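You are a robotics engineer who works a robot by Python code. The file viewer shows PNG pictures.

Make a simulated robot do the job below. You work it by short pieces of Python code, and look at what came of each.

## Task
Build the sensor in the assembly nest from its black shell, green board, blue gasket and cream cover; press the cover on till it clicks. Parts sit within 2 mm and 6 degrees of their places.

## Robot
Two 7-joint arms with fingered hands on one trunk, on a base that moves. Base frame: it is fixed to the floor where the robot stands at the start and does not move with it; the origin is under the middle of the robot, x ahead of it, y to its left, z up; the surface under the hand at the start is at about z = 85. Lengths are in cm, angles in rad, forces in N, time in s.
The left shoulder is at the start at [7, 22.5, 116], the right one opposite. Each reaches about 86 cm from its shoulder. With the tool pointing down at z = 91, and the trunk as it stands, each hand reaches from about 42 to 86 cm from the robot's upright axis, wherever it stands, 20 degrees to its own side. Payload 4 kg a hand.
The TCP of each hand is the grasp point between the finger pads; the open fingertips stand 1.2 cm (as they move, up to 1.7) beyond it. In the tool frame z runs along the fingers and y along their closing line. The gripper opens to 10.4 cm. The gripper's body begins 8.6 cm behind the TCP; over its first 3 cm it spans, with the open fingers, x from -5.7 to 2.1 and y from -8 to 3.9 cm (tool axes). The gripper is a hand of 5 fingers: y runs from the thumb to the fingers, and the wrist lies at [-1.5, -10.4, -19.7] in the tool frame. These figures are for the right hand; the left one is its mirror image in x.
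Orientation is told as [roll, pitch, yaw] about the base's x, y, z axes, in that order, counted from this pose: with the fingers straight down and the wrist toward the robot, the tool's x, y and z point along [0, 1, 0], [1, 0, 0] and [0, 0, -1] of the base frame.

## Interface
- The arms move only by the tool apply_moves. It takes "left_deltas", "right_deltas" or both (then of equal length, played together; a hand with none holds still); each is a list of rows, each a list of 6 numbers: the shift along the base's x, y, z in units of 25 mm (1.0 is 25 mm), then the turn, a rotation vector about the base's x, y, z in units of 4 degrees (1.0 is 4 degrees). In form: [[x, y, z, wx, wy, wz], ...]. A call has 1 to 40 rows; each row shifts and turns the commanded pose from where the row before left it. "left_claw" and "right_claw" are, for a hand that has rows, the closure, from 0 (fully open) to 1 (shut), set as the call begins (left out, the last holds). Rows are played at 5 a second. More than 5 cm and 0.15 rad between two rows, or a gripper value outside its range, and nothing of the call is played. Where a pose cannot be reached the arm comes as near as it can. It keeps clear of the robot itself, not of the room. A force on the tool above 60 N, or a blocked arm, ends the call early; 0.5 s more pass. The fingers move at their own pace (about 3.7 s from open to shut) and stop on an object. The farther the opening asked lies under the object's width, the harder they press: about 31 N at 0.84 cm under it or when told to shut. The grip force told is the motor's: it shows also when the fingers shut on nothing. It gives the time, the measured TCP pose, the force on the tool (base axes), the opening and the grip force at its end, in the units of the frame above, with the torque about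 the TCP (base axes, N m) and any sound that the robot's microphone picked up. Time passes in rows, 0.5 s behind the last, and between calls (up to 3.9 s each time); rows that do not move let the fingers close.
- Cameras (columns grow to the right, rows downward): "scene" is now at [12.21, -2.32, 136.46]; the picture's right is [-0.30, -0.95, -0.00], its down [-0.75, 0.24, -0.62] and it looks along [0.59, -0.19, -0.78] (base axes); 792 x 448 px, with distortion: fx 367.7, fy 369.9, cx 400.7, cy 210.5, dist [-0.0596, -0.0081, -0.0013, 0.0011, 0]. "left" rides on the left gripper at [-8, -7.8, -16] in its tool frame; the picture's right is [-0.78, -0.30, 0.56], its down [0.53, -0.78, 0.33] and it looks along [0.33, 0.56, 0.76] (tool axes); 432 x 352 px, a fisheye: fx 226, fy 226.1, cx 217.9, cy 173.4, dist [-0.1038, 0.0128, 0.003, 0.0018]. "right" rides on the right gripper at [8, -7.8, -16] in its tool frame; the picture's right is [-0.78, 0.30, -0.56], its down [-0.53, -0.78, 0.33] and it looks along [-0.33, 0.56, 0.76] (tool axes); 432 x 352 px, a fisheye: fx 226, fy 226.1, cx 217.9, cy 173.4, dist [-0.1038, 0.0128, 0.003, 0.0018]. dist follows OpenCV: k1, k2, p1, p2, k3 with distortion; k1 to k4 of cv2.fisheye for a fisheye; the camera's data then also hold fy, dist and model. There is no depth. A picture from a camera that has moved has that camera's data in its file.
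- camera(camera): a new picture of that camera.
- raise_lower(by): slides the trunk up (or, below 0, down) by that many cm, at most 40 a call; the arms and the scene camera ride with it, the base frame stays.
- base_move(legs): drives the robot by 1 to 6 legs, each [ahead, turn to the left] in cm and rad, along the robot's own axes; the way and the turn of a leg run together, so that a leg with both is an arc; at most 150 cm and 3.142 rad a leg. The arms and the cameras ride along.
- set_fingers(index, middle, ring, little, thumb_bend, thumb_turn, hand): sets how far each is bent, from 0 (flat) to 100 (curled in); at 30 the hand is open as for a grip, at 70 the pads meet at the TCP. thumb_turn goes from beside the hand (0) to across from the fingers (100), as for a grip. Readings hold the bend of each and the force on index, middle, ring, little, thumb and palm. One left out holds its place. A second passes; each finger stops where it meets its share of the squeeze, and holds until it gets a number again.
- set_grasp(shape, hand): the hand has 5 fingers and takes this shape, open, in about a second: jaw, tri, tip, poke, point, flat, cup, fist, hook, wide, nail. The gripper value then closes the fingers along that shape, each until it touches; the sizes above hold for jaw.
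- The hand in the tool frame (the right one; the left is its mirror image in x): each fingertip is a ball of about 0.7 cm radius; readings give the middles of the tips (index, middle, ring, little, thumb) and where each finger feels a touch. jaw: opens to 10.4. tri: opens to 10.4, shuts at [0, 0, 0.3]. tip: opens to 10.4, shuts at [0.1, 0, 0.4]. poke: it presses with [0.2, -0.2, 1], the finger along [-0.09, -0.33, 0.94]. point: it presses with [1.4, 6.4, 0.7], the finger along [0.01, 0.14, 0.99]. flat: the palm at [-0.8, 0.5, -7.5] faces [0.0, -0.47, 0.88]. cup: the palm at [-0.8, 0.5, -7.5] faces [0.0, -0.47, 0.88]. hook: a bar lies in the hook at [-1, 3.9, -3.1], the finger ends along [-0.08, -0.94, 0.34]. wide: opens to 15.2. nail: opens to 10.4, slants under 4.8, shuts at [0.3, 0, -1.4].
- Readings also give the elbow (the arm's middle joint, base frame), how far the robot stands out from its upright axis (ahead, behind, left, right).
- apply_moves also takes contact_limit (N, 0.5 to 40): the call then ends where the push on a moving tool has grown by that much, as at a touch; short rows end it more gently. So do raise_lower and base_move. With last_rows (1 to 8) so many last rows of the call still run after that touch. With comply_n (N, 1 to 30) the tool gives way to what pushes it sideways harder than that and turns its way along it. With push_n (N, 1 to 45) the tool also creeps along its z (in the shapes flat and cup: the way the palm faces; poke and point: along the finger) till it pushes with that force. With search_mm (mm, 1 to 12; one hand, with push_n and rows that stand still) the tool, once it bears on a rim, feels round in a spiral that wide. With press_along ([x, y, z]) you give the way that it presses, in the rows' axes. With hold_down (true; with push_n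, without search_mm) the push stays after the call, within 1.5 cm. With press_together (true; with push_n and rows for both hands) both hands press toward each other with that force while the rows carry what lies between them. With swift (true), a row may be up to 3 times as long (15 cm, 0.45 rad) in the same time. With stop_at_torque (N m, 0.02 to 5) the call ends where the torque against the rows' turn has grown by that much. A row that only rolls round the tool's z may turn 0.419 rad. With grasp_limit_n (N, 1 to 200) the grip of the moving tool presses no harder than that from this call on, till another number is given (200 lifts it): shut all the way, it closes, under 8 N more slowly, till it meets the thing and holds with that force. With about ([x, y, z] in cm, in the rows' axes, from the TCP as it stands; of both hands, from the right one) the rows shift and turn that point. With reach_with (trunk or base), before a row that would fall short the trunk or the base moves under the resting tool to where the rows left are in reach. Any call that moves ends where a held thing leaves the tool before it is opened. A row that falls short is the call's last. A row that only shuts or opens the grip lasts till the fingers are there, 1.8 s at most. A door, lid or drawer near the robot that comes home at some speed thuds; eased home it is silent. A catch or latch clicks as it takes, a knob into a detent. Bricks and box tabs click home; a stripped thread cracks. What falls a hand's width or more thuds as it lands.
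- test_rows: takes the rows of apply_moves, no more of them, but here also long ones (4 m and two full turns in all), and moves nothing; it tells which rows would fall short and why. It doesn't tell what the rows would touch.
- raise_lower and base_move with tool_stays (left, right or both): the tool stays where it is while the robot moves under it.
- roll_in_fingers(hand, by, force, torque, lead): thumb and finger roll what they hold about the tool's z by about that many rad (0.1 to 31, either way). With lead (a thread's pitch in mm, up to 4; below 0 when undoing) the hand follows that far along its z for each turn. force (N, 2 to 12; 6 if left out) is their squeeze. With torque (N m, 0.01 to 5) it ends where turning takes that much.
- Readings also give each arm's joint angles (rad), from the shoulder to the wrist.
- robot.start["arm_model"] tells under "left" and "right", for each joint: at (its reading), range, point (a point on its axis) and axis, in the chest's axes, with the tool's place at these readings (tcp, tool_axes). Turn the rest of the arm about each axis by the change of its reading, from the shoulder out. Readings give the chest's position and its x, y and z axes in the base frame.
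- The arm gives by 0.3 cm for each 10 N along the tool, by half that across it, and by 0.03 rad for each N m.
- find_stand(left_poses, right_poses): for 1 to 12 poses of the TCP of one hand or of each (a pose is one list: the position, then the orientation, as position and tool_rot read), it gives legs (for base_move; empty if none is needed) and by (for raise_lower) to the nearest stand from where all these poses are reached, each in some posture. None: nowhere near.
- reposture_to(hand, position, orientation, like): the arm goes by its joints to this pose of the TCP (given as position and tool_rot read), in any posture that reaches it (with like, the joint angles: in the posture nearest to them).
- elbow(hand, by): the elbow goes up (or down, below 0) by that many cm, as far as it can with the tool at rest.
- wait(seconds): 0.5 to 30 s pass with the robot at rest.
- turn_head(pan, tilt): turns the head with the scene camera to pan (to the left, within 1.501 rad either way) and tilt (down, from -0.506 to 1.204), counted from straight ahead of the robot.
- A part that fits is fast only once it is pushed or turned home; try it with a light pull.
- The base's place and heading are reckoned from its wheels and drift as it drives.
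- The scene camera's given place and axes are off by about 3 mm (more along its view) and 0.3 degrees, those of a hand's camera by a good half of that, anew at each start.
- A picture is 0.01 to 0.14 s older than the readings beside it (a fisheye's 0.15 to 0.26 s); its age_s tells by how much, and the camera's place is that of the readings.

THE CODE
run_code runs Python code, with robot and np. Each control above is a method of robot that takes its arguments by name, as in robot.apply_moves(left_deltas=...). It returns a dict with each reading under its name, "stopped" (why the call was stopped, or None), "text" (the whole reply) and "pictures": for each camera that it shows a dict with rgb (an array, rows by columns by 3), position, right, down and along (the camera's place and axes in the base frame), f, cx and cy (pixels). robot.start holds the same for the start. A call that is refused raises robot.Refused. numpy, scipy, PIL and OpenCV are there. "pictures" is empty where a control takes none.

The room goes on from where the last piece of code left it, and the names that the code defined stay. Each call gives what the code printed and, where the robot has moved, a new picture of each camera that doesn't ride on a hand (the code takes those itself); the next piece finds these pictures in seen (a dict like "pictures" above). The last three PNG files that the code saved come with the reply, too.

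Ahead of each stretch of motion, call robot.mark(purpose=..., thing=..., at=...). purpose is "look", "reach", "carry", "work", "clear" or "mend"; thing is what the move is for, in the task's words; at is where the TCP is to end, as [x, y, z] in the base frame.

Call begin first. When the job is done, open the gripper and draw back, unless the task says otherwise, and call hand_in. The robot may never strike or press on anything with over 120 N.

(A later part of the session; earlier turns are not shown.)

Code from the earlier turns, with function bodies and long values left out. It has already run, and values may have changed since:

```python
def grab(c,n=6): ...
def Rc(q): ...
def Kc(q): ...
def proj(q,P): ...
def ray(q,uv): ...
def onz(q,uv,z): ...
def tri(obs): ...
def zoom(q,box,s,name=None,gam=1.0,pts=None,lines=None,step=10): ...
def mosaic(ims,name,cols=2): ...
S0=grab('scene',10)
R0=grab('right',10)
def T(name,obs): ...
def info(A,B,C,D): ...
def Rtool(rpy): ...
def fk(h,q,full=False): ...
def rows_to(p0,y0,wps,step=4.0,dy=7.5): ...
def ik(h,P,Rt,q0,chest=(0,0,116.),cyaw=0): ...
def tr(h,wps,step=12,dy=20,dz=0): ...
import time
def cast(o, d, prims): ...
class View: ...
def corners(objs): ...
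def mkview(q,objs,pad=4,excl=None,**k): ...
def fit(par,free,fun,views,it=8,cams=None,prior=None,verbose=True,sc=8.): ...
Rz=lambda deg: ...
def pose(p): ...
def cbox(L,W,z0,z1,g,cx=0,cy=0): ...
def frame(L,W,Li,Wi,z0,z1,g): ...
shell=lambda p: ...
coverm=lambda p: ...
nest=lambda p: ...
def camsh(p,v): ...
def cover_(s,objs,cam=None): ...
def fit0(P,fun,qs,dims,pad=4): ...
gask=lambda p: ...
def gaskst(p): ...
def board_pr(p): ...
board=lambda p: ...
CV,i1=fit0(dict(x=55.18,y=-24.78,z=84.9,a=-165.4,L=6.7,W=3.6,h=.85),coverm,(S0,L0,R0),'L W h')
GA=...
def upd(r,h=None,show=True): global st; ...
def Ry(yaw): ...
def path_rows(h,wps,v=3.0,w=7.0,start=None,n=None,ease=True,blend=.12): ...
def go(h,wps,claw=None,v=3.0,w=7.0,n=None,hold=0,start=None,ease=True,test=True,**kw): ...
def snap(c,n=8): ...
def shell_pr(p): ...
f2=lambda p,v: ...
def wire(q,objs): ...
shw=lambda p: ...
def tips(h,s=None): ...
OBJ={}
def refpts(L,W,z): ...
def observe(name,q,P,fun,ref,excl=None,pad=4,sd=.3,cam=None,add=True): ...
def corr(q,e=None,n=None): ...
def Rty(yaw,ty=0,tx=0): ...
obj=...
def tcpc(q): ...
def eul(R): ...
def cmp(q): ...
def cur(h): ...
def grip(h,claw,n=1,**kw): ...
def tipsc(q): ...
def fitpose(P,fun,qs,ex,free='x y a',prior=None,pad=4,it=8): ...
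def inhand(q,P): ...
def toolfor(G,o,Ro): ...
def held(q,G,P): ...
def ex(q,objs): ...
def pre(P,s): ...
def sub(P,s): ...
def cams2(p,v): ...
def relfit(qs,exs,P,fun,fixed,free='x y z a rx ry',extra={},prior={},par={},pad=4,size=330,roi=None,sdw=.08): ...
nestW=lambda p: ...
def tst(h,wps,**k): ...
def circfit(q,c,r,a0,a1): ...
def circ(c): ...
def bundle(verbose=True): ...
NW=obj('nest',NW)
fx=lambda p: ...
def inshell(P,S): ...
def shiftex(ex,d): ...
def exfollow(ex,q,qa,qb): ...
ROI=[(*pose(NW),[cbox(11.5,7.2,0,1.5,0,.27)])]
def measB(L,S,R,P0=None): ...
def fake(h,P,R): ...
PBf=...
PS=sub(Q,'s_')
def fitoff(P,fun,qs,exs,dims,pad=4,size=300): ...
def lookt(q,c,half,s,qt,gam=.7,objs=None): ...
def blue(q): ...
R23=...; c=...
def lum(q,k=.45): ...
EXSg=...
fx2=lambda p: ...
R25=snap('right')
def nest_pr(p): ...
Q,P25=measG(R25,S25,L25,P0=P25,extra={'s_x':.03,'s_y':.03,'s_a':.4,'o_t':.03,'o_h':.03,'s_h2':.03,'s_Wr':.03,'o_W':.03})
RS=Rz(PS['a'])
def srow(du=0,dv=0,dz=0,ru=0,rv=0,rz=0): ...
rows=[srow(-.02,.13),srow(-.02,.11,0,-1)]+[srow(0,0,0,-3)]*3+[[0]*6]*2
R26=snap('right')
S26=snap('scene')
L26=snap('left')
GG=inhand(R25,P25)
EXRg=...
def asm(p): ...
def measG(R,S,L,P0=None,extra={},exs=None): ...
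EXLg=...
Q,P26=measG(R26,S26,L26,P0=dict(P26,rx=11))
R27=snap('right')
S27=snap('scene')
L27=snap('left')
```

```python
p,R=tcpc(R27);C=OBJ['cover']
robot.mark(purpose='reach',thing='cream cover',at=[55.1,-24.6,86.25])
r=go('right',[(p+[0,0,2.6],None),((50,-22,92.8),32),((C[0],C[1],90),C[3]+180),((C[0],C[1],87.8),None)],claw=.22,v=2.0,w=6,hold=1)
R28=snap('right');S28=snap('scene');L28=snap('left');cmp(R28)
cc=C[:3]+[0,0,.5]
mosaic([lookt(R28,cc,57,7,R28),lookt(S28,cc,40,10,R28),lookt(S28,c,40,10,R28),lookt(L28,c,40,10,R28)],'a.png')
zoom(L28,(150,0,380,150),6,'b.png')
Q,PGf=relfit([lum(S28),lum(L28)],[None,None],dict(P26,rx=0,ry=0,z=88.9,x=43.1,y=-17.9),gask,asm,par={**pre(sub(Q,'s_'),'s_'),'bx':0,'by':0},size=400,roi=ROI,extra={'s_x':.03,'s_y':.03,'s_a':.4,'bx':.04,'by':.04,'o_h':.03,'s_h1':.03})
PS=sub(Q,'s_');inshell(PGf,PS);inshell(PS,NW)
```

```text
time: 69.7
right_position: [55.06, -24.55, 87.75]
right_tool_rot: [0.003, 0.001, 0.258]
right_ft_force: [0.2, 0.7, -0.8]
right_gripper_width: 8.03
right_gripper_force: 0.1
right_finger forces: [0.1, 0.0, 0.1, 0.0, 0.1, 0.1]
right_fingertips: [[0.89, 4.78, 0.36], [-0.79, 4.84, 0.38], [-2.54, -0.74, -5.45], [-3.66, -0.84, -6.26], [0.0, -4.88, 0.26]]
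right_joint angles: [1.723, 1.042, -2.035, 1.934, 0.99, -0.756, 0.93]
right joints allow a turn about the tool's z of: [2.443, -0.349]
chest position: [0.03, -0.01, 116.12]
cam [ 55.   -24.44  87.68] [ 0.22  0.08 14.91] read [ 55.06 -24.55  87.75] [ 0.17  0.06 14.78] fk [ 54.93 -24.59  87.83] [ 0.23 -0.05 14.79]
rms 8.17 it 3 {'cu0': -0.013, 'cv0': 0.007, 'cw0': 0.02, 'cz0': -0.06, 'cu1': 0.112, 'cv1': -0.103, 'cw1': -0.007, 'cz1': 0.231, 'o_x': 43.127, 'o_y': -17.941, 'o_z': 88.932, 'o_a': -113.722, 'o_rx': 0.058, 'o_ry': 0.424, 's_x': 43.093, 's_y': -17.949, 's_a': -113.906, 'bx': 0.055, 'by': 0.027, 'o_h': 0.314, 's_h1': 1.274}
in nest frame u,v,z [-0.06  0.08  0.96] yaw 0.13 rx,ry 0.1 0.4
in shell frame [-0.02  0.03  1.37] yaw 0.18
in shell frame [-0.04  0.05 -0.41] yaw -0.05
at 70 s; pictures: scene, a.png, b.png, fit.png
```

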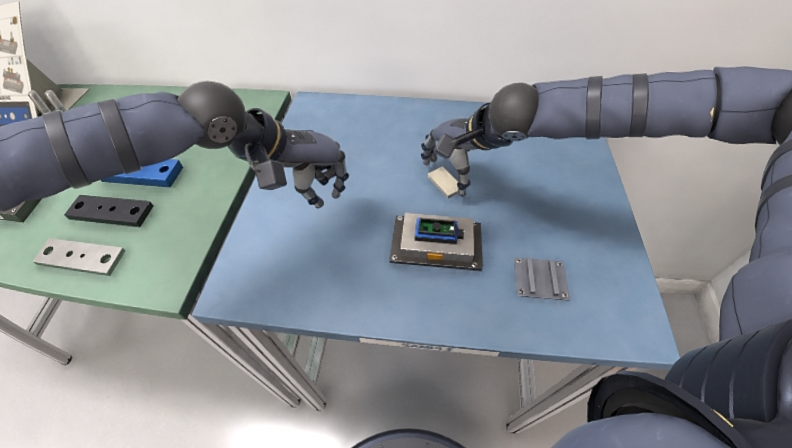

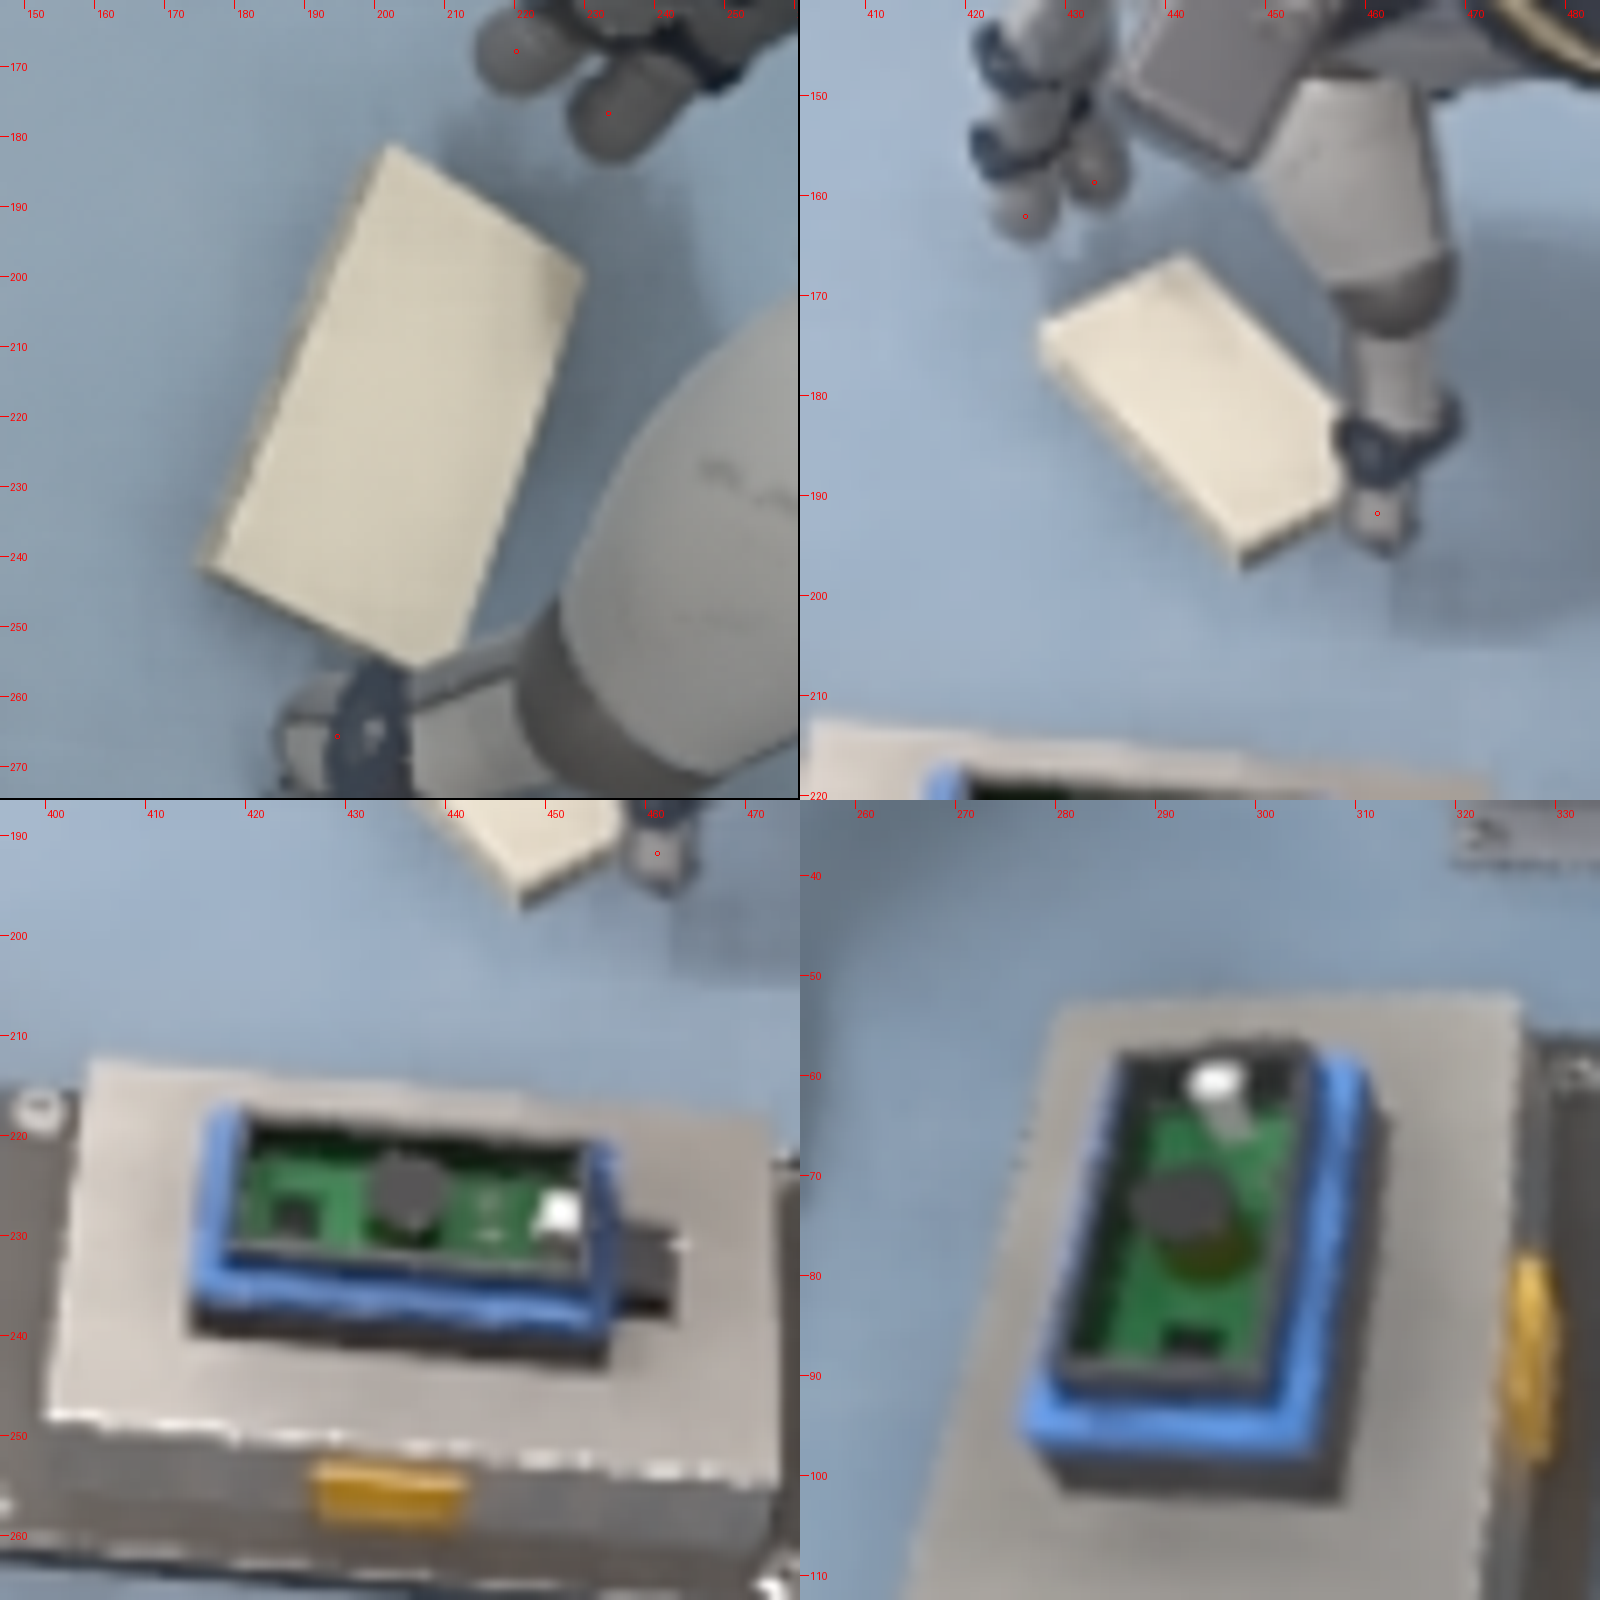

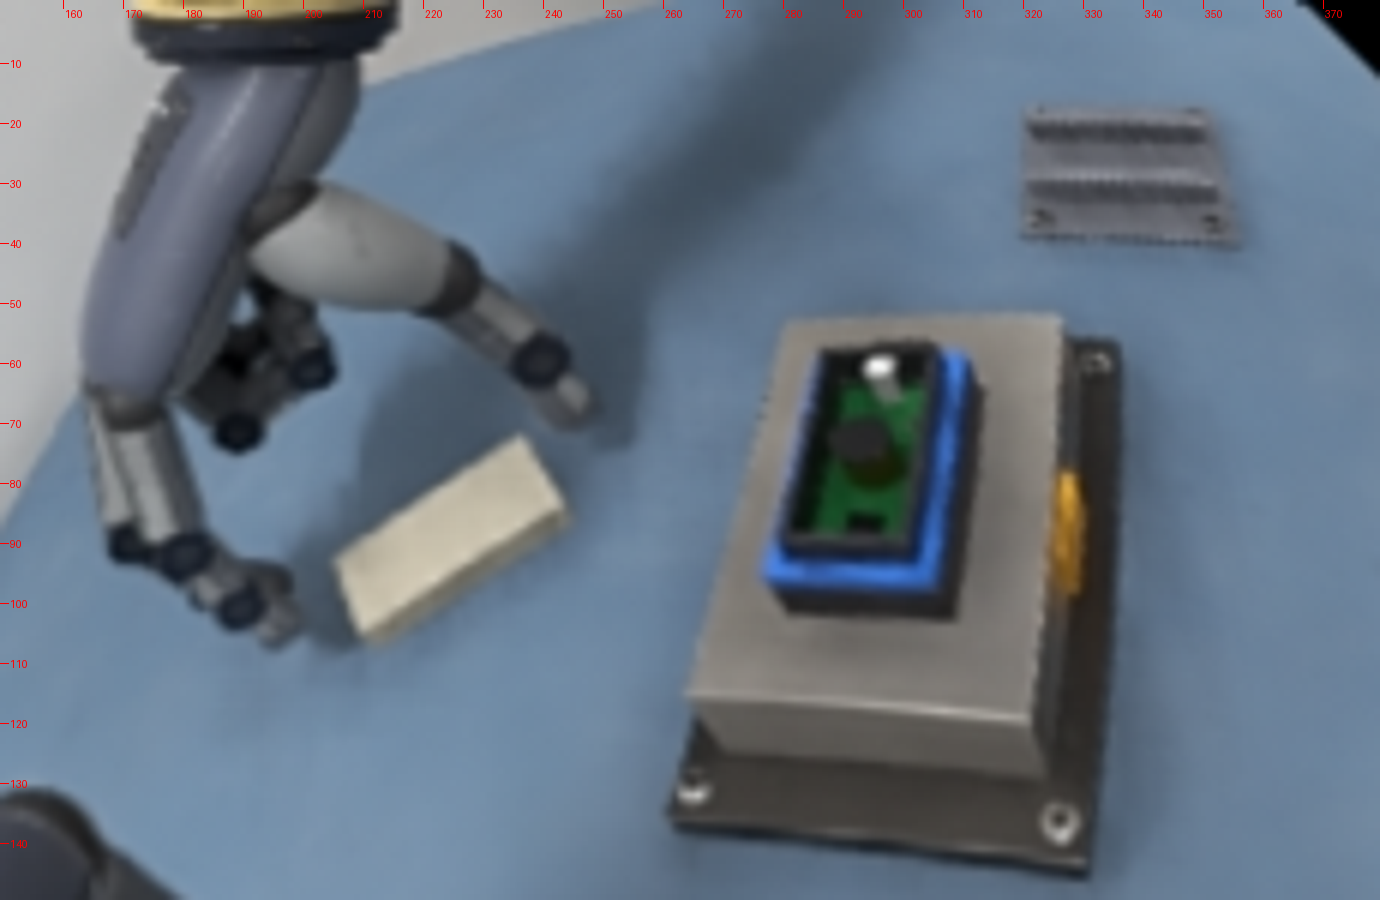

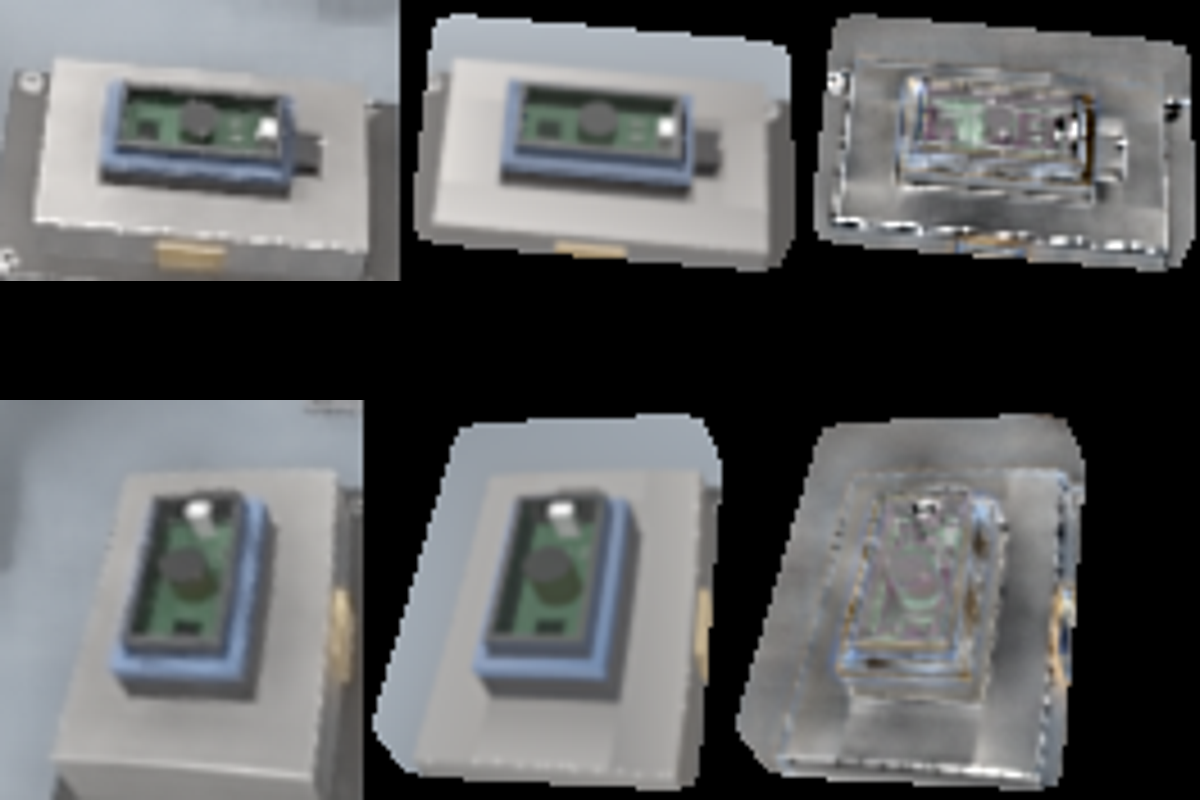

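```python
EXC=[[(184,262),(190,256),(200,254),(206,257),(213,253),(226,243),(226,285),(183,285)]]
PC,im=fitoff(obj('cover',CV),coverm,[lum(R28),lum(S0),lum(L28),lum(R0)],[EXC,None,None,None],'L W h')
CV.update({k:PC[k] for k in 'L W h'.split()})
PC,im=fitpose(obj('cover',CV),coverm,[corr(R28)],[EXC],'x y a');print(inhand(R28,PC)[0])
tg=np.array([PC['x'],PC['y'],0])+Ry(PC['a']+180)@[0,.12,0]
r=go('right',[(tg+[0,0,86.55],PC['a']+180)],claw=.27,n=3)
r=upd(robot.apply_moves(right_deltas=[[0,0,-.1/2.5,0,0,0]]*6+[[0]*6],contact_limit=1.8),'right')
R29=snap('right');cmp(R29)
```

```text
rms 6.87 it 3 {'a': -165.141, 'u0': 0.001, 'v0': 0.001, 'u1': -0.0, 'v1': -0.0, 'u2': 0.001, 'v2': 0.005, 'u3': -0.001, 'v3': -0.002, 'L': 6.601, 'W': 3.617, 'h': 0.747}
rms 8.38 it 0 {'x': 55.06, 'y': -24.626, 'a': -165.186}
[-0.21  0.02  2.53]
time: 70.5
right_position: [55.22, -24.81, 86.68]
right_tool_rot: [-0.004, -0.002, 0.257]
right_ft_force: [-0.2, -0.2, 0.8]
right_gripper_width: 7.45
right_gripper_force: 0.1
right_finger forces: [0.0, 0.0, 0.0, 0.0, 0.0, 0.0]
right_fingertips: [[0.94, 4.5, 0.43], [-0.81, 4.57, 0.3], [-2.54, -0.74, -5.45], [-3.66, -0.84, -6.26], [0.06, -4.43, 0.29]]
right_joint angles: [1.695, 1.031, -2.035, 1.918, 0.953, -0.742, 0.949]
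right joints allow a turn about the tool's z of: [2.443, -0.349]
chest position: [0.03, -0.01, 116.12]
time: 72.4
right_position: [55.14, -24.79, 86.06]
right_tool_rot: [-0.002, -0.003, 0.258]
right_ft_force: [-0.4, 0.5, 0.9]
right_gripper_width: 7.44
right_gripper_force: 0.1
right_finger forces: [0.0, 0.7, 0.0, 0.1, 0.0, 0.0]
right_fingertips: [[0.94, 4.5, 0.43], [-0.92, 4.52, 0.45], [-2.54, -0.74, -5.45], [-3.66, -0.84, -6.26], [0.06, -4.43, 0.29]]
right_touch: [-, [-1.06, 4.5, 1.17], -, -, -]
right_joint angles: [1.681, 1.031, -2.035, 1.915, 0.937, -0.735, 0.956]
right joints allow a turn about the tool's z of: [2.443, -0.349]
chest position: [0.02, 0.0, 116.12]
stopped in row 7 (right hand): the force on the tool changed by as much as was asked; the commanded pose now lies on the row's line, as far along as the tool got
cam [ 55.11 -24.66  86.19] [-0.23 -0.15 14.81] read [ 55.14 -24.79  86.06] [-0.11 -0.17 14.78] fk [ 55.13 -24.71  86.23] [-0.21 -0.24 14.84]
at 72 s; pictures: scene
```

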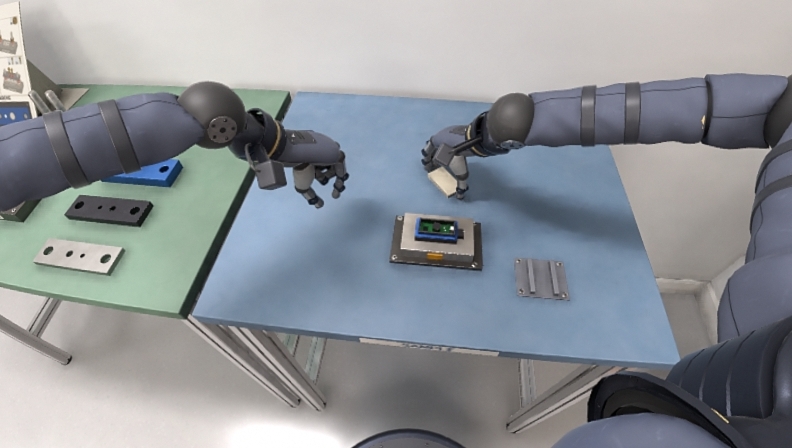

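```python
r=grip('right',1.0,grasp_limit_n=7)
R30=snap('right');S30=snap('scene');L30=snap('left');cmp(R30)
mosaic([lookt(R30,cc,57,7,R30),lookt(S30,cc,40,10,R30),lookt(L30,cc,40,10,R30)],'a.png')
```

```text
time: 73.9
left_mean force: [-0.12, 0.12, 0.07]
right_position: [55.15, -24.8, 86.1]
right_tool_rot: [-0.003, -0.004, 0.257]
right_ft_force: [0.2, -0.3, 1.6]
right_mean force: [0.0, -0.14, 1.07]
right_gripper_width: 6.18
right_gripper_force: 7.5
right_finger forces: [3.6, 4.8, 0.1, 0.1, 6.8, 0.1]
right_fingertips: [[0.91, 3.74, 0.37], [-0.94, 3.73, 0.47], [-2.5, -0.71, -5.95], [-3.63, -0.76, -6.66], [0.03, -3.96, 0.29]]
right_touch: [[0.9, 3.11, 0.47], [-1.03, 3.32, 0.7], -, -, [0.01, -3.34, 0.3]]
right_joint angles: [1.681, 1.031, -2.035, 1.915, 0.935, -0.737, 0.956]
right joints allow a turn about the tool's z of: [2.443, -0.349]
chest position: [0.01, -0.01, 116.12]
cam [ 55.13 -24.67  86.23] [-0.26 -0.2  14.78] read [ 55.15 -24.8   86.1 ] [-0.17 -0.23 14.73] fk [ 55.14 -24.77  86.23] [-0.38 -0.24 14.83]
at 74 s; pictures: scene, a.png
```

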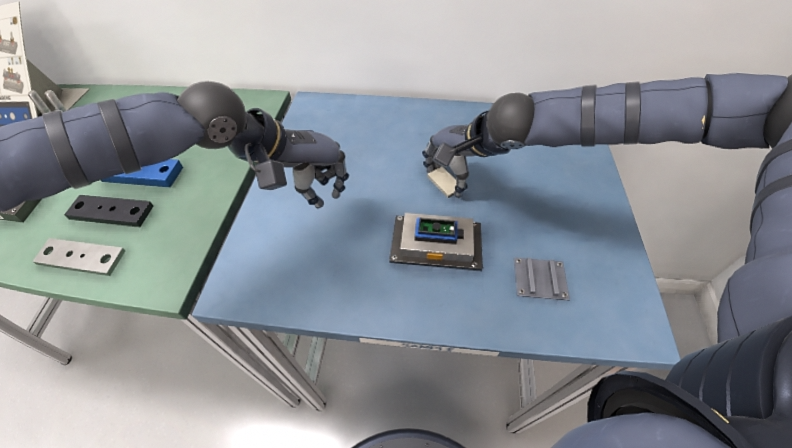

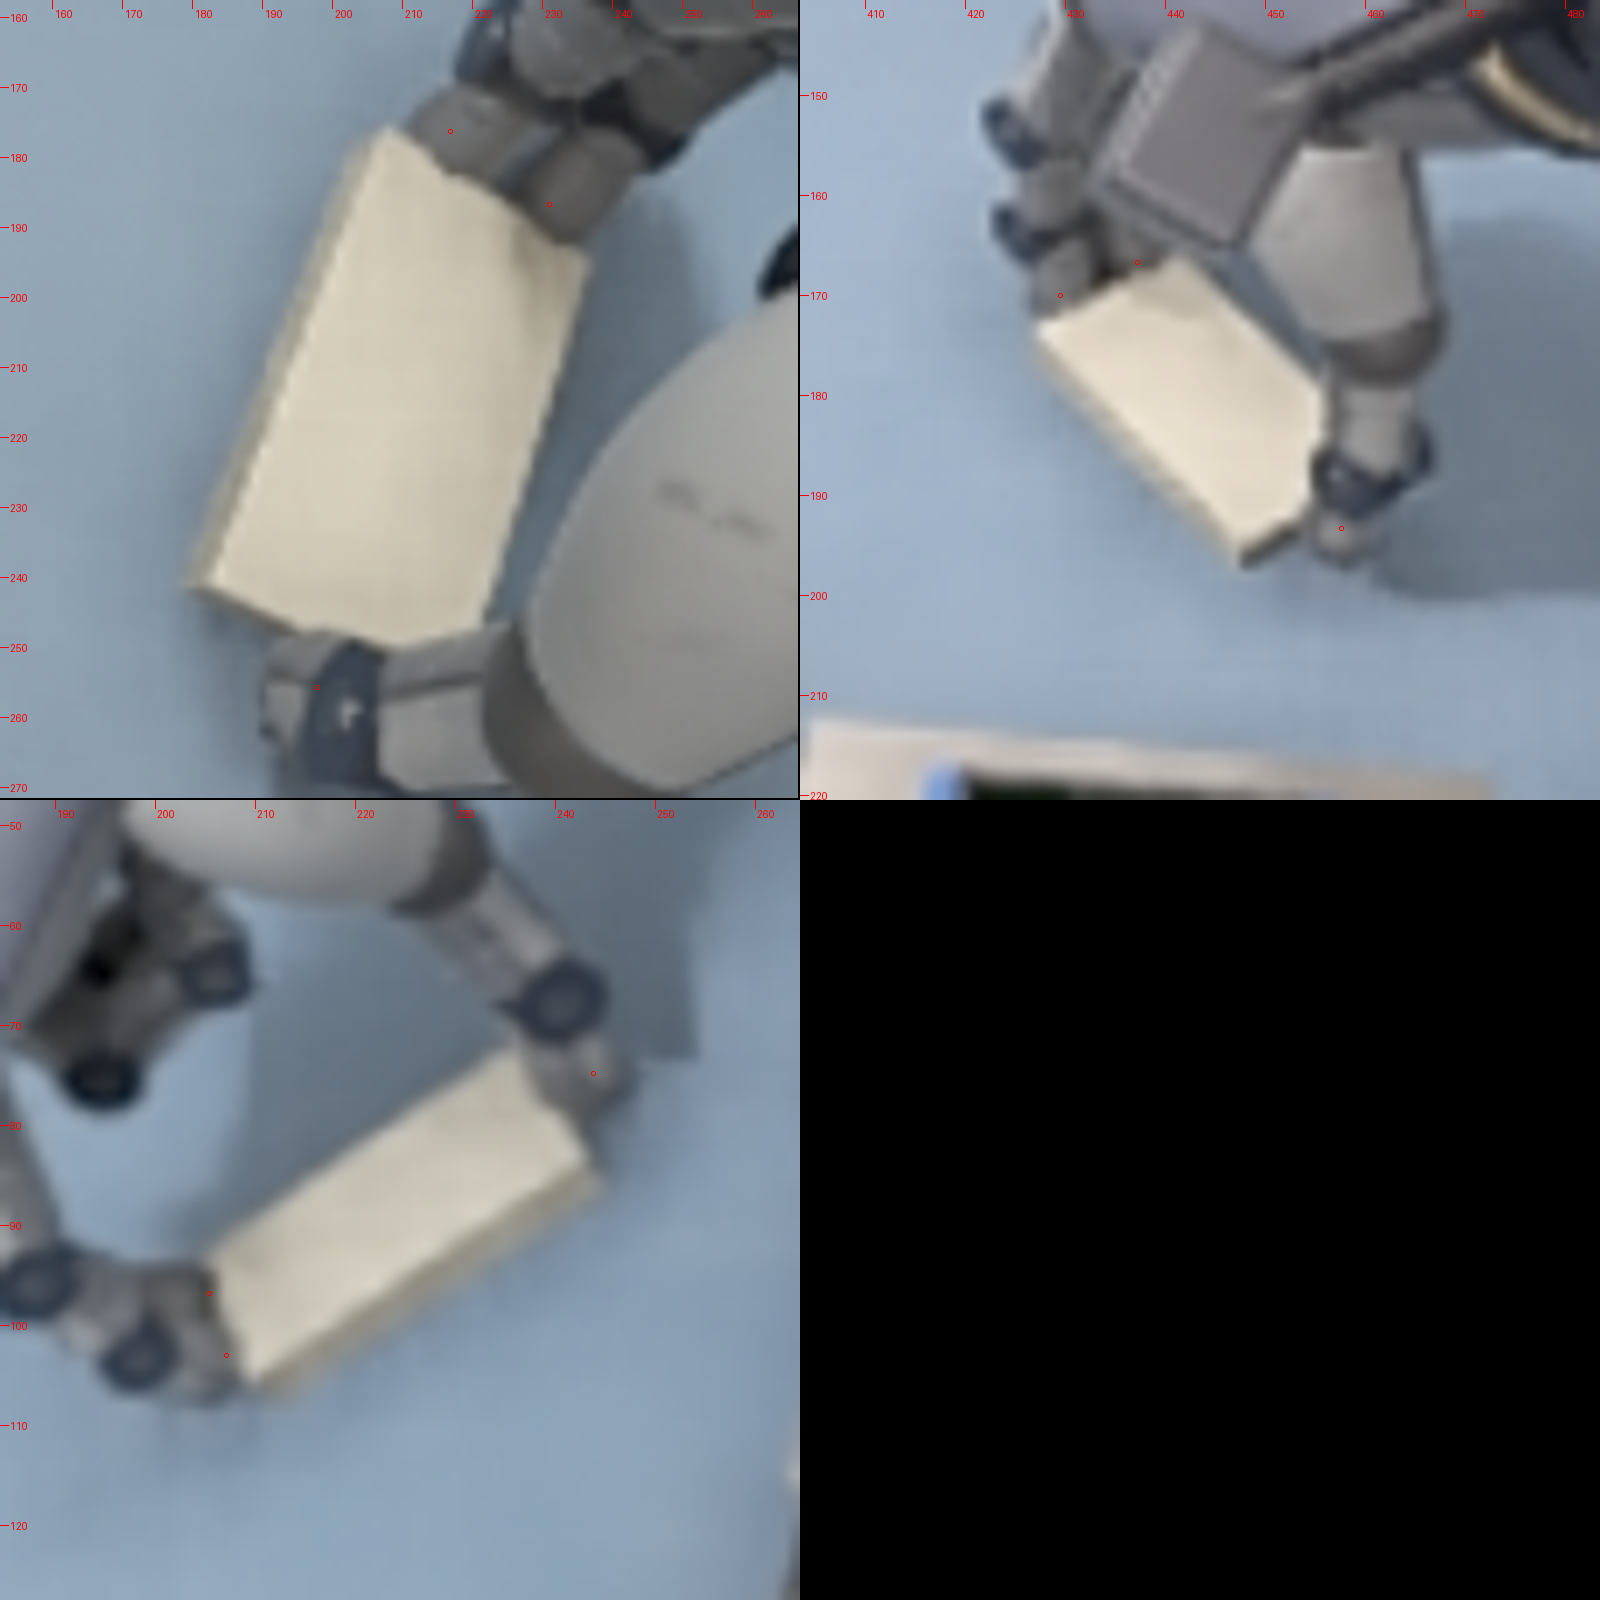

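```python
EXRc=[[(188,258),(190,250),(196,246),(208,249),(221,245),(226,242),(229,229),(236,216),(250,203),(270,192),(300,192),(300,300),(183,285)],[(210,176),(216,168),(220,158),(240,135),(290,125),(320,150),(300,200),(259,203),(259,185),(246,183),(236,193),(230,193),(222,185),(214,183)]]
PC2,im=fitpose(dict(PC,z=85.14),coverm,[corr(R30)],[EXRc],'x y a')
GC=inhand(R30,PC2);print(GC[0])
# known bias between the hand's pose and the nest frame, seen with the gasket
pt,Rt=toolfor(GC,pose(PS)[0]+[0,0,2.27+.35]+RS@[-.08,-.08,0],Rz(PS['a']));print(pt,eul(Rt))
robot.mark(purpose='carry',thing='cream cover',at=list(map(float,pt-[0,0,.8])))
p,R=tcpc(R30)
r=go('right',[(p+[0,0,1.6],None),(p+[-1.5,.8,5.2],25),(pt+[1.6,-.9,1.5],Rz(-3)@Rt),(pt+[0,0,.9],Rt),(pt,Rt)],v=1.6,w=6,hold=2)
if r:
    R31=snap('right');S31=snap('scene');L31=snap('left');cmp(R31)
    mosaic([lookt(R31,c,57,7,R31),lookt(S31,c,40,10,R31),lookt(L31,c,40,10,R31)],'a.png')
```

```text
rms 9.56 it 0 {'x': 55.075, 'y': -24.686, 'a': -164.068}
[ 0.   -0.06  1.09]
[ 43.07 -17.79  91.28] [-0.26 -0.2  64.95]
time: 77.3
left_mean force: [-0.23, -0.36, 0.06]
right_position: [43.13, -17.82, 91.22]
right_tool_rot: [0.0, -0.003, 1.136]
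right_ft_force: [-0.3, 0.0, -0.3]
right_mean force: [0.01, 0.07, -0.68]
right_gripper_width: 6.28
right_gripper_force: 7.1
right_finger forces: [3.6, 3.1, 0.1, 0.1, 6.7, 0.0]
right_fingertips: [[0.86, 3.62, 0.35], [-0.94, 3.73, 0.47], [-2.63, -0.53, -6.53], [-3.67, -0.51, -7.11], [0.03, -3.96, 0.29]]
right_touch: [[0.76, 3.05, 0.4], [-0.97, 3.22, 0.46], -, -, [-0.04, -3.54, 0.27]]
right_joint angles: [1.794, 1.155, -2.005, 2.154, 1.662, -0.689, -0.232]
right joints allow a turn about the tool's z of: [2.618, -3.142]
chest position: [0.03, -0.01, 116.05]
cam [ 43.19 -17.64  91.26] [ 0.06 -0.28 65.24] read [ 43.13 -17.82  91.22] [ 0.   -0.17 65.09] fk [ 43.17 -17.76  91.36] [-0.09 -0.32 65.16]
at 77 s; pictures: scene, a.png
```

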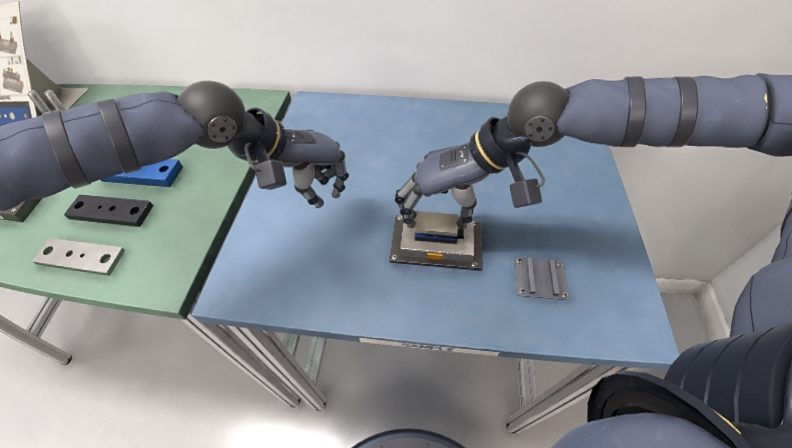

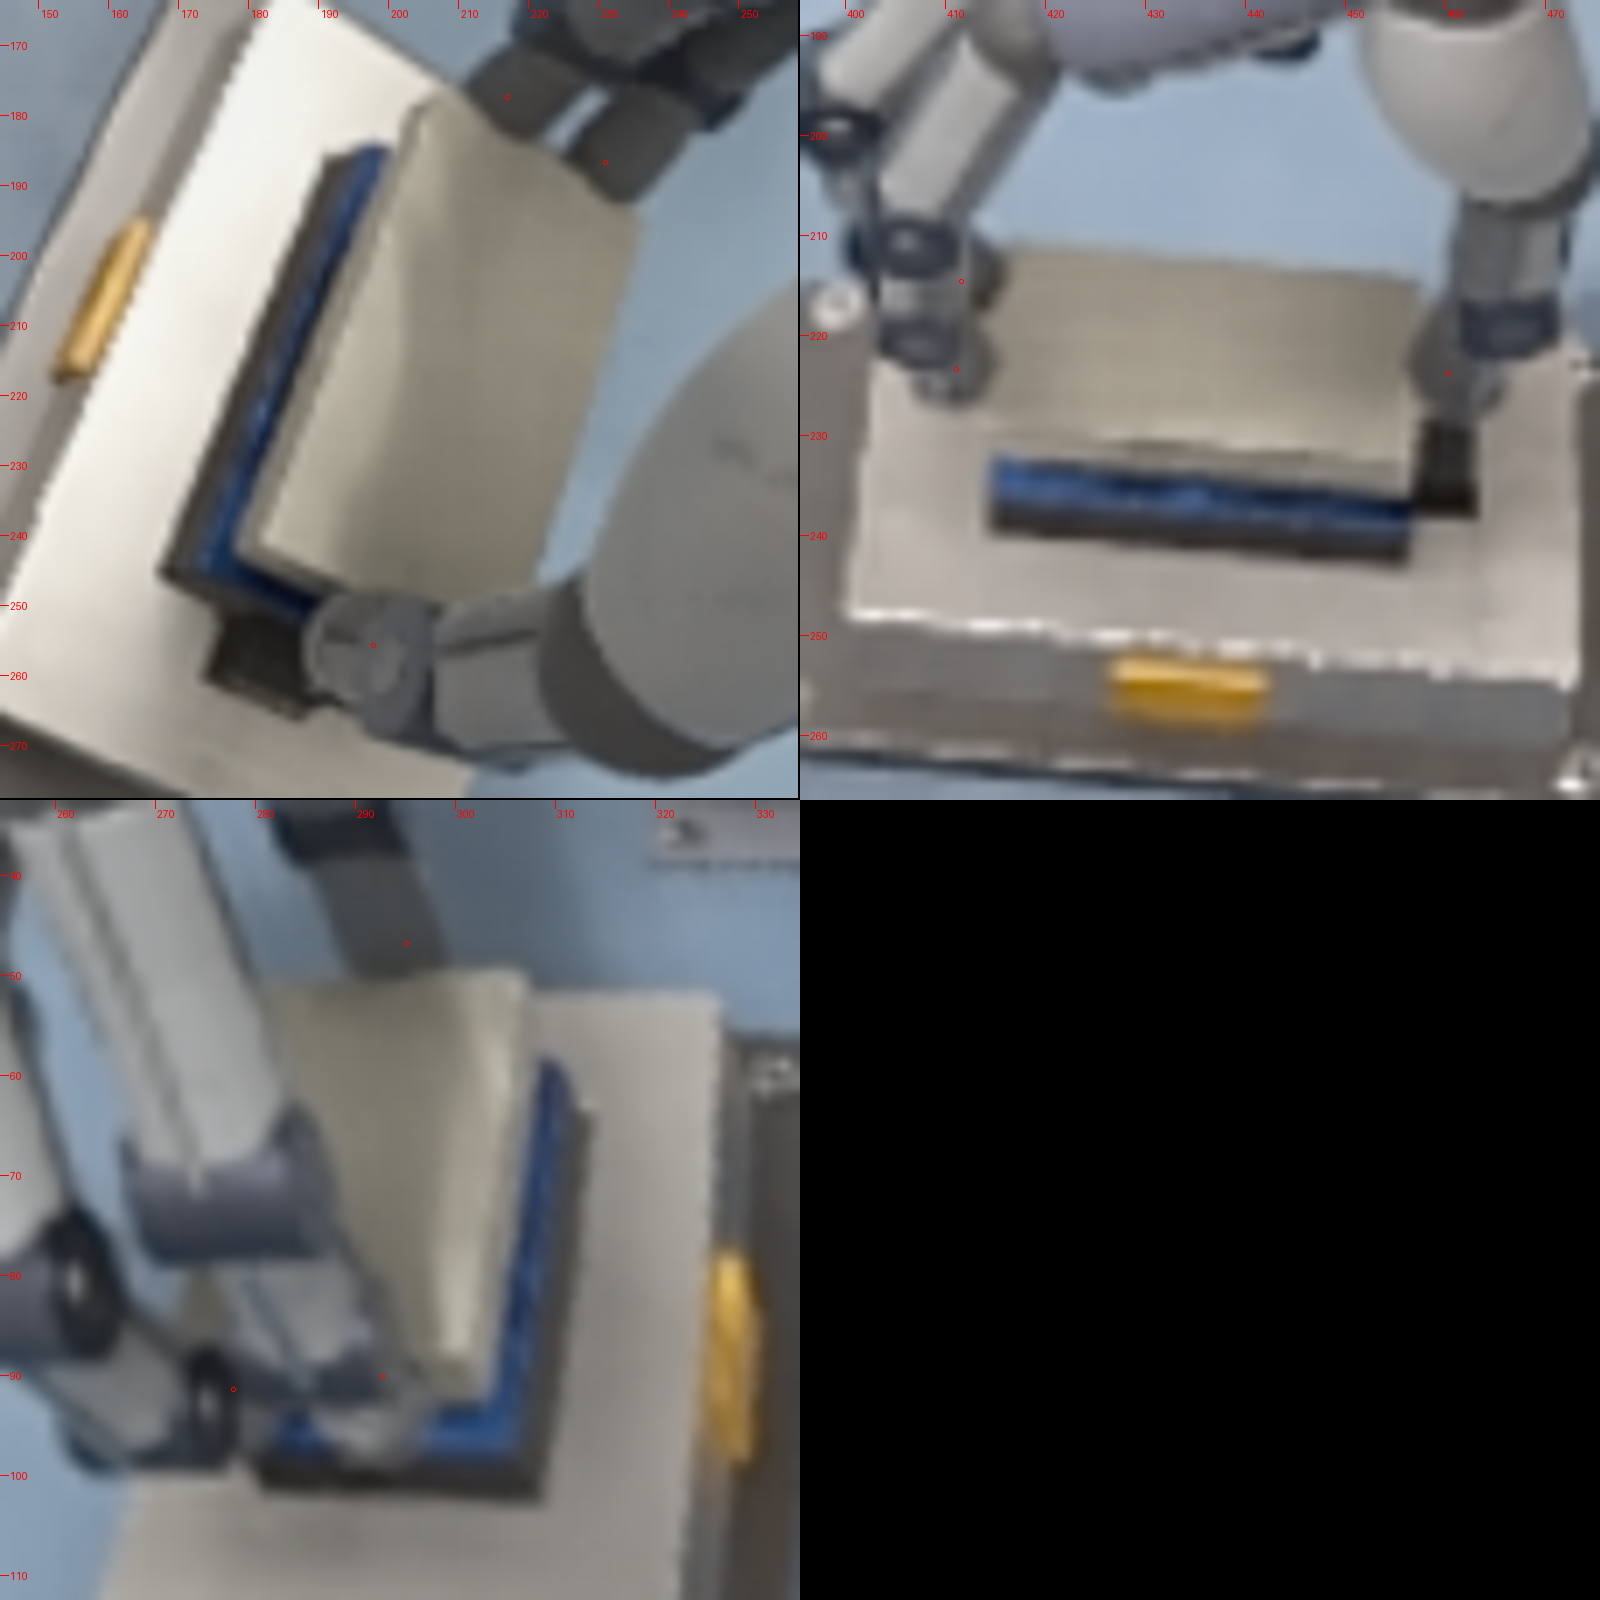

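```python
def res_(s,objs,cam=None,img=False):
    C,ids=s.cover(objs,cam)
    if not img: C_=C;C=C[s.m];XY=s.XY[s.m];I=s.I[s.m]
    else: XY=s.XY
    if s.ids is None:
        s.ids={}
        for k,i in enumerate(ids):
            w=np.clip(C[:,k],0,1)*(s.m if img else 1);n=w.sum()
            if n>40:
                mu=(s.XY if img else XY).T@w/n;Z=XY-mu;cov=(Z*w[:,None]).T@Z/n;ev,V=np.linalg.eigh(cov);Z=(s.XY-mu)@V/np.sqrt(ev)/2
                thin=np.sqrt(ev[0])*s.w/2<2.5
                pw=[(0,1),(0,2),(0,3)] if thin else [(a,b) for a in range(5) for b in range(5) if 0<a+b<=(4 if n>500 else 2)]
                s.ids[i]=np.stack([Z[:,0]**a*Z[:,1]**b for a,b in pw],1).astype(np.float32)
    cols=[C]+[C[:,[k]]*(s.ids[i] if img else s.ids[i][s.m]) for k,i in enumerate(ids) if i in s.ids]
    A=np.hstack(cols).astype(float);Am=A[s.m] if img else A;I=s.I[s.m];mu=I.mean(0)
    c=np.linalg.solve(Am.T@Am+3e-2*np.eye(A.shape[1]),Am.T@(I-mu))
    if img: return (A@c+mu).reshape(s.h,s.w,3)
    return (Am@c+mu-I).ravel()
View.res=res_
PGf.update(rx=0,ry=0);PS['h1']=1.35
def asm2(p):
    s=sub(p,'s_');return nest(NW)+shell(s)+gask(dict(PGf,x=s['x']+p['bx'],y=s['y']+p['by'],a=s['a']+.15))
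EXSc=[[(396,180),(396,205),(400,212),(403,223),(408,228),(414,227),(417,213),(414,208),(423,196),(423,180)],[(450,180),(453,198),(460,208),(459,218),(456,222),(457,228),(466,229),(474,222),(477,180)]]
EXLc=[[(245,25),(275,28),(281,48),(284,62),(288,66),(290,77),(294,81),(297,89),(297,97),(292,100),(288,96),(280,96),(277,101),(262,101),(245,90)],[(280,28),(297,28),(301,49),(289,50)]]
def measC(R,S,L,P0=None,extra={},exs=None):
    Q,P=relfit([lum(R),lum(S),lum(L)],exs or [EXRc,exfollow(EXSc,S,R31,R),exfollow(EXLc,L,R31,R)],P0 or held(R,GC,CV),coverm,asm2,par={**pre(PS,'s_'),'bx':.03,'by':0.01},size=400,roi=[(*pose(NW),[cbox(11.5,7.2,0,1.9,0,.27)])],extra=extra)
    Sx=sub(Q,'s_');inshell(P,Sx);inshell(Sx,NW);return Q,P
t0=time.time()
Q,P31=measC(R31,S31,L31,extra={'s_x':.03,'s_y':.03,'s_a':.4,'o_h':.03});print(time.time()-t0)
```

```text
rms 5.93 it 4 {'cu0': -0.034, 'cv0': 0.077, 'cw0': 0.002, 'cz0': 0.195, 'cu1': -0.011, 'cv1': 0.037, 'cw1': 0.046, 'cz1': -0.089, 'cu2': 0.149, 'cv2': -0.132, 'cw2': 0.042, 'cz2': 0.025, 'o_x': 43.11, 'o_y': -17.813, 'o_z': 90.017, 'o_a': -114.332, 'o_rx': -1.663, 'o_ry': 0.009, 's_x': 43.064, 's_y': -18.004, 's_a': -113.411, 'o_h': 0.816}
in nest frame u,v,z [-0.18  0.01  2.05] yaw -0.47 rx,ry -1.7 0.0
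in shell frame [-0.19 -0.03  2.45] yaw -0.92
in shell frame [ 0.02  0.05 -0.41] yaw 0.45
26.204527854919434
at 77 s; pictures: fit.png
```

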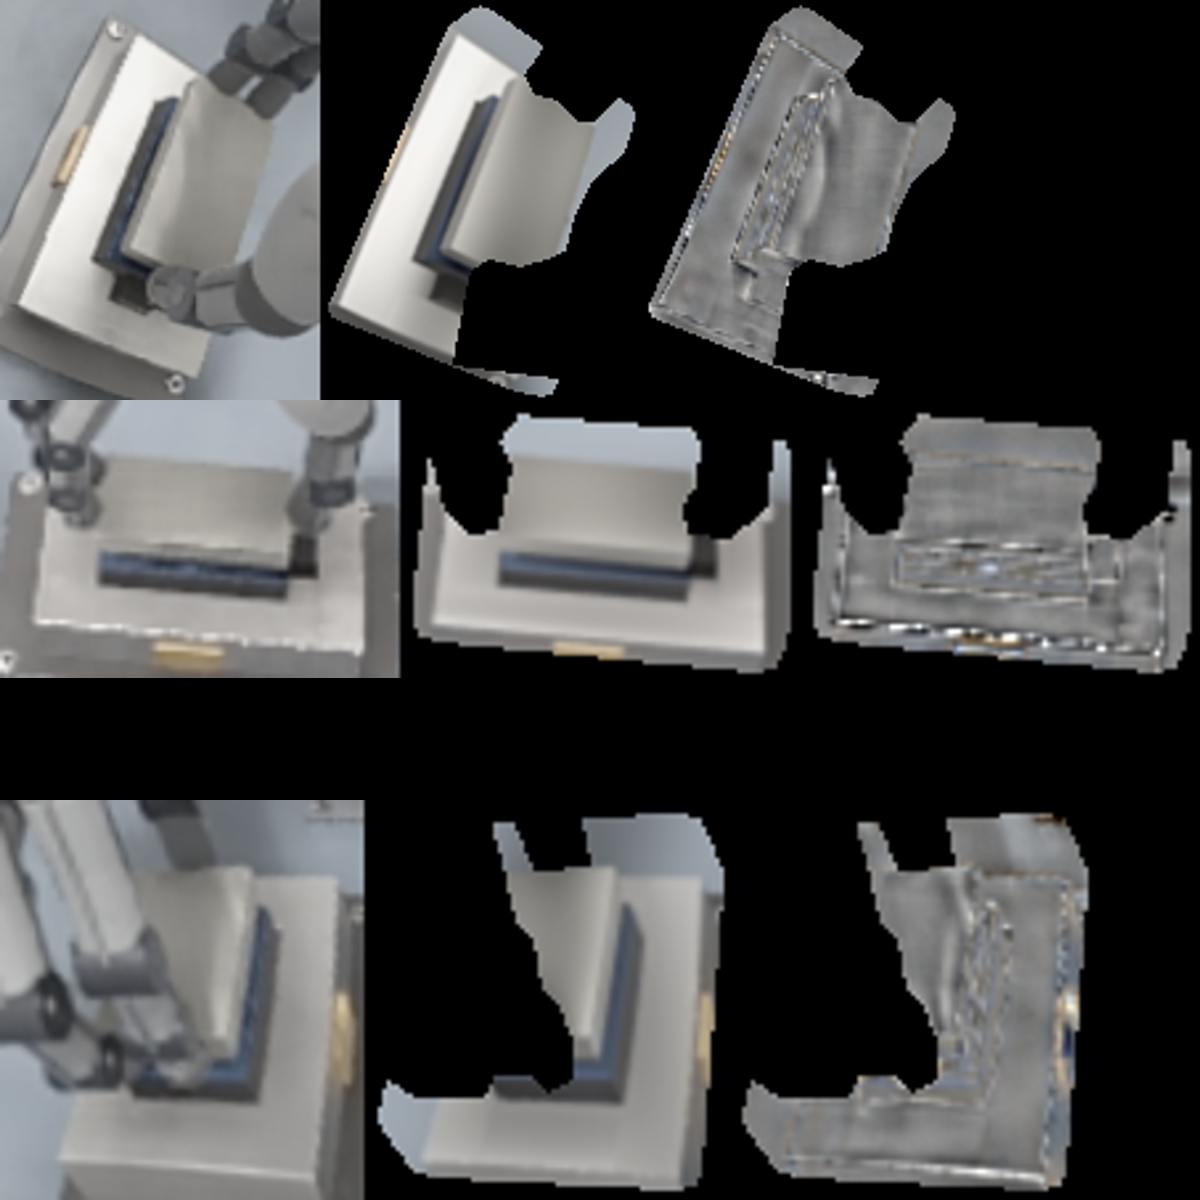

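```python
CV['h']=.8
PS.update(x=43.08,y=-17.975,a=-113.7)
GC=inhand(R31,P31)
r=upd(robot.apply_moves(right_deltas=[srow(.15,.03,-.06,.8,0,.6),[0]*6,[0]*6]),'right')
R32=snap('right');S32=snap('scene');L32=snap('left');cmp(R32)
Q,P32=measC(R32,S32,L32,extra={'s_x':.03,'s_y':.03,'s_a':.4})
```

```text
time: 78.0
left_mean force: [-0.05, -0.68, -0.1]
right_position: [43.2, -18.01, 91.07]
right_tool_rot: [-0.018, -0.007, 1.144]
right_ft_force: [0.5, 0.6, -0.6]
right_mean force: [0.82, 0.37, -0.16]
right_gripper_width: 6.28
right_gripper_force: 6.1
right_finger forces: [3.6, 3.0, 0.1, 0.0, 6.7, 0.0]
right_fingertips: [[0.86, 3.62, 0.35], [-0.94, 3.73, 0.47], [-2.63, -0.53, -6.53], [-3.67, -0.51, -7.11], [0.03, -3.96, 0.29]]
right_touch: [[0.8, 3.1, 0.46], [-0.95, 3.22, 0.36], -, -, [0.04, -3.5, 0.32]]
right_joint angles: [1.817, 1.159, -2.042, 2.161, 1.649, -0.668, -0.241]
right joints allow a turn about the tool's z of: [2.618, -3.142]
chest position: [0.03, -0.02, 116.15]
cam [ 43.1  -17.84  91.09] [-0.98 -0.42 65.66] read [ 43.2  -18.01  91.07] [-1.03 -0.4  65.55] fk [ 43.13 -18.01  91.09] [-1.01 -0.45 65.57]
rms 5.56 it 1 {'cu0': 0.051, 'cv0': 0.08, 'cw0': -0.036, 'cz0': 0.106, 'cu1': -0.023, 'cv1': 0.048, 'cw1': 0.047, 'cz1': -0.076, 'cu2': 0.142, 'cv2': -0.12, 'cw2': 0.007, 'cz2': -0.015, 'o_x': 43.108, 'o_y': -18.067, 'o_z': 89.899, 'o_a': -113.952, 'o_rx': -0.135, 'o_ry': -0.203, 's_x': 43.086, 's_y': -18.005, 's_a': -113.218}
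in nest frame u,v,z [0.06 0.11 1.93] yaw -0.09 rx,ry -0.1 -0.2
in shell frame [0.05 0.04 2.34] yaw -0.73
in shell frame [ 0.01  0.07 -0.41] yaw 0.64
at 78 s; pictures: scene, fit.png
```

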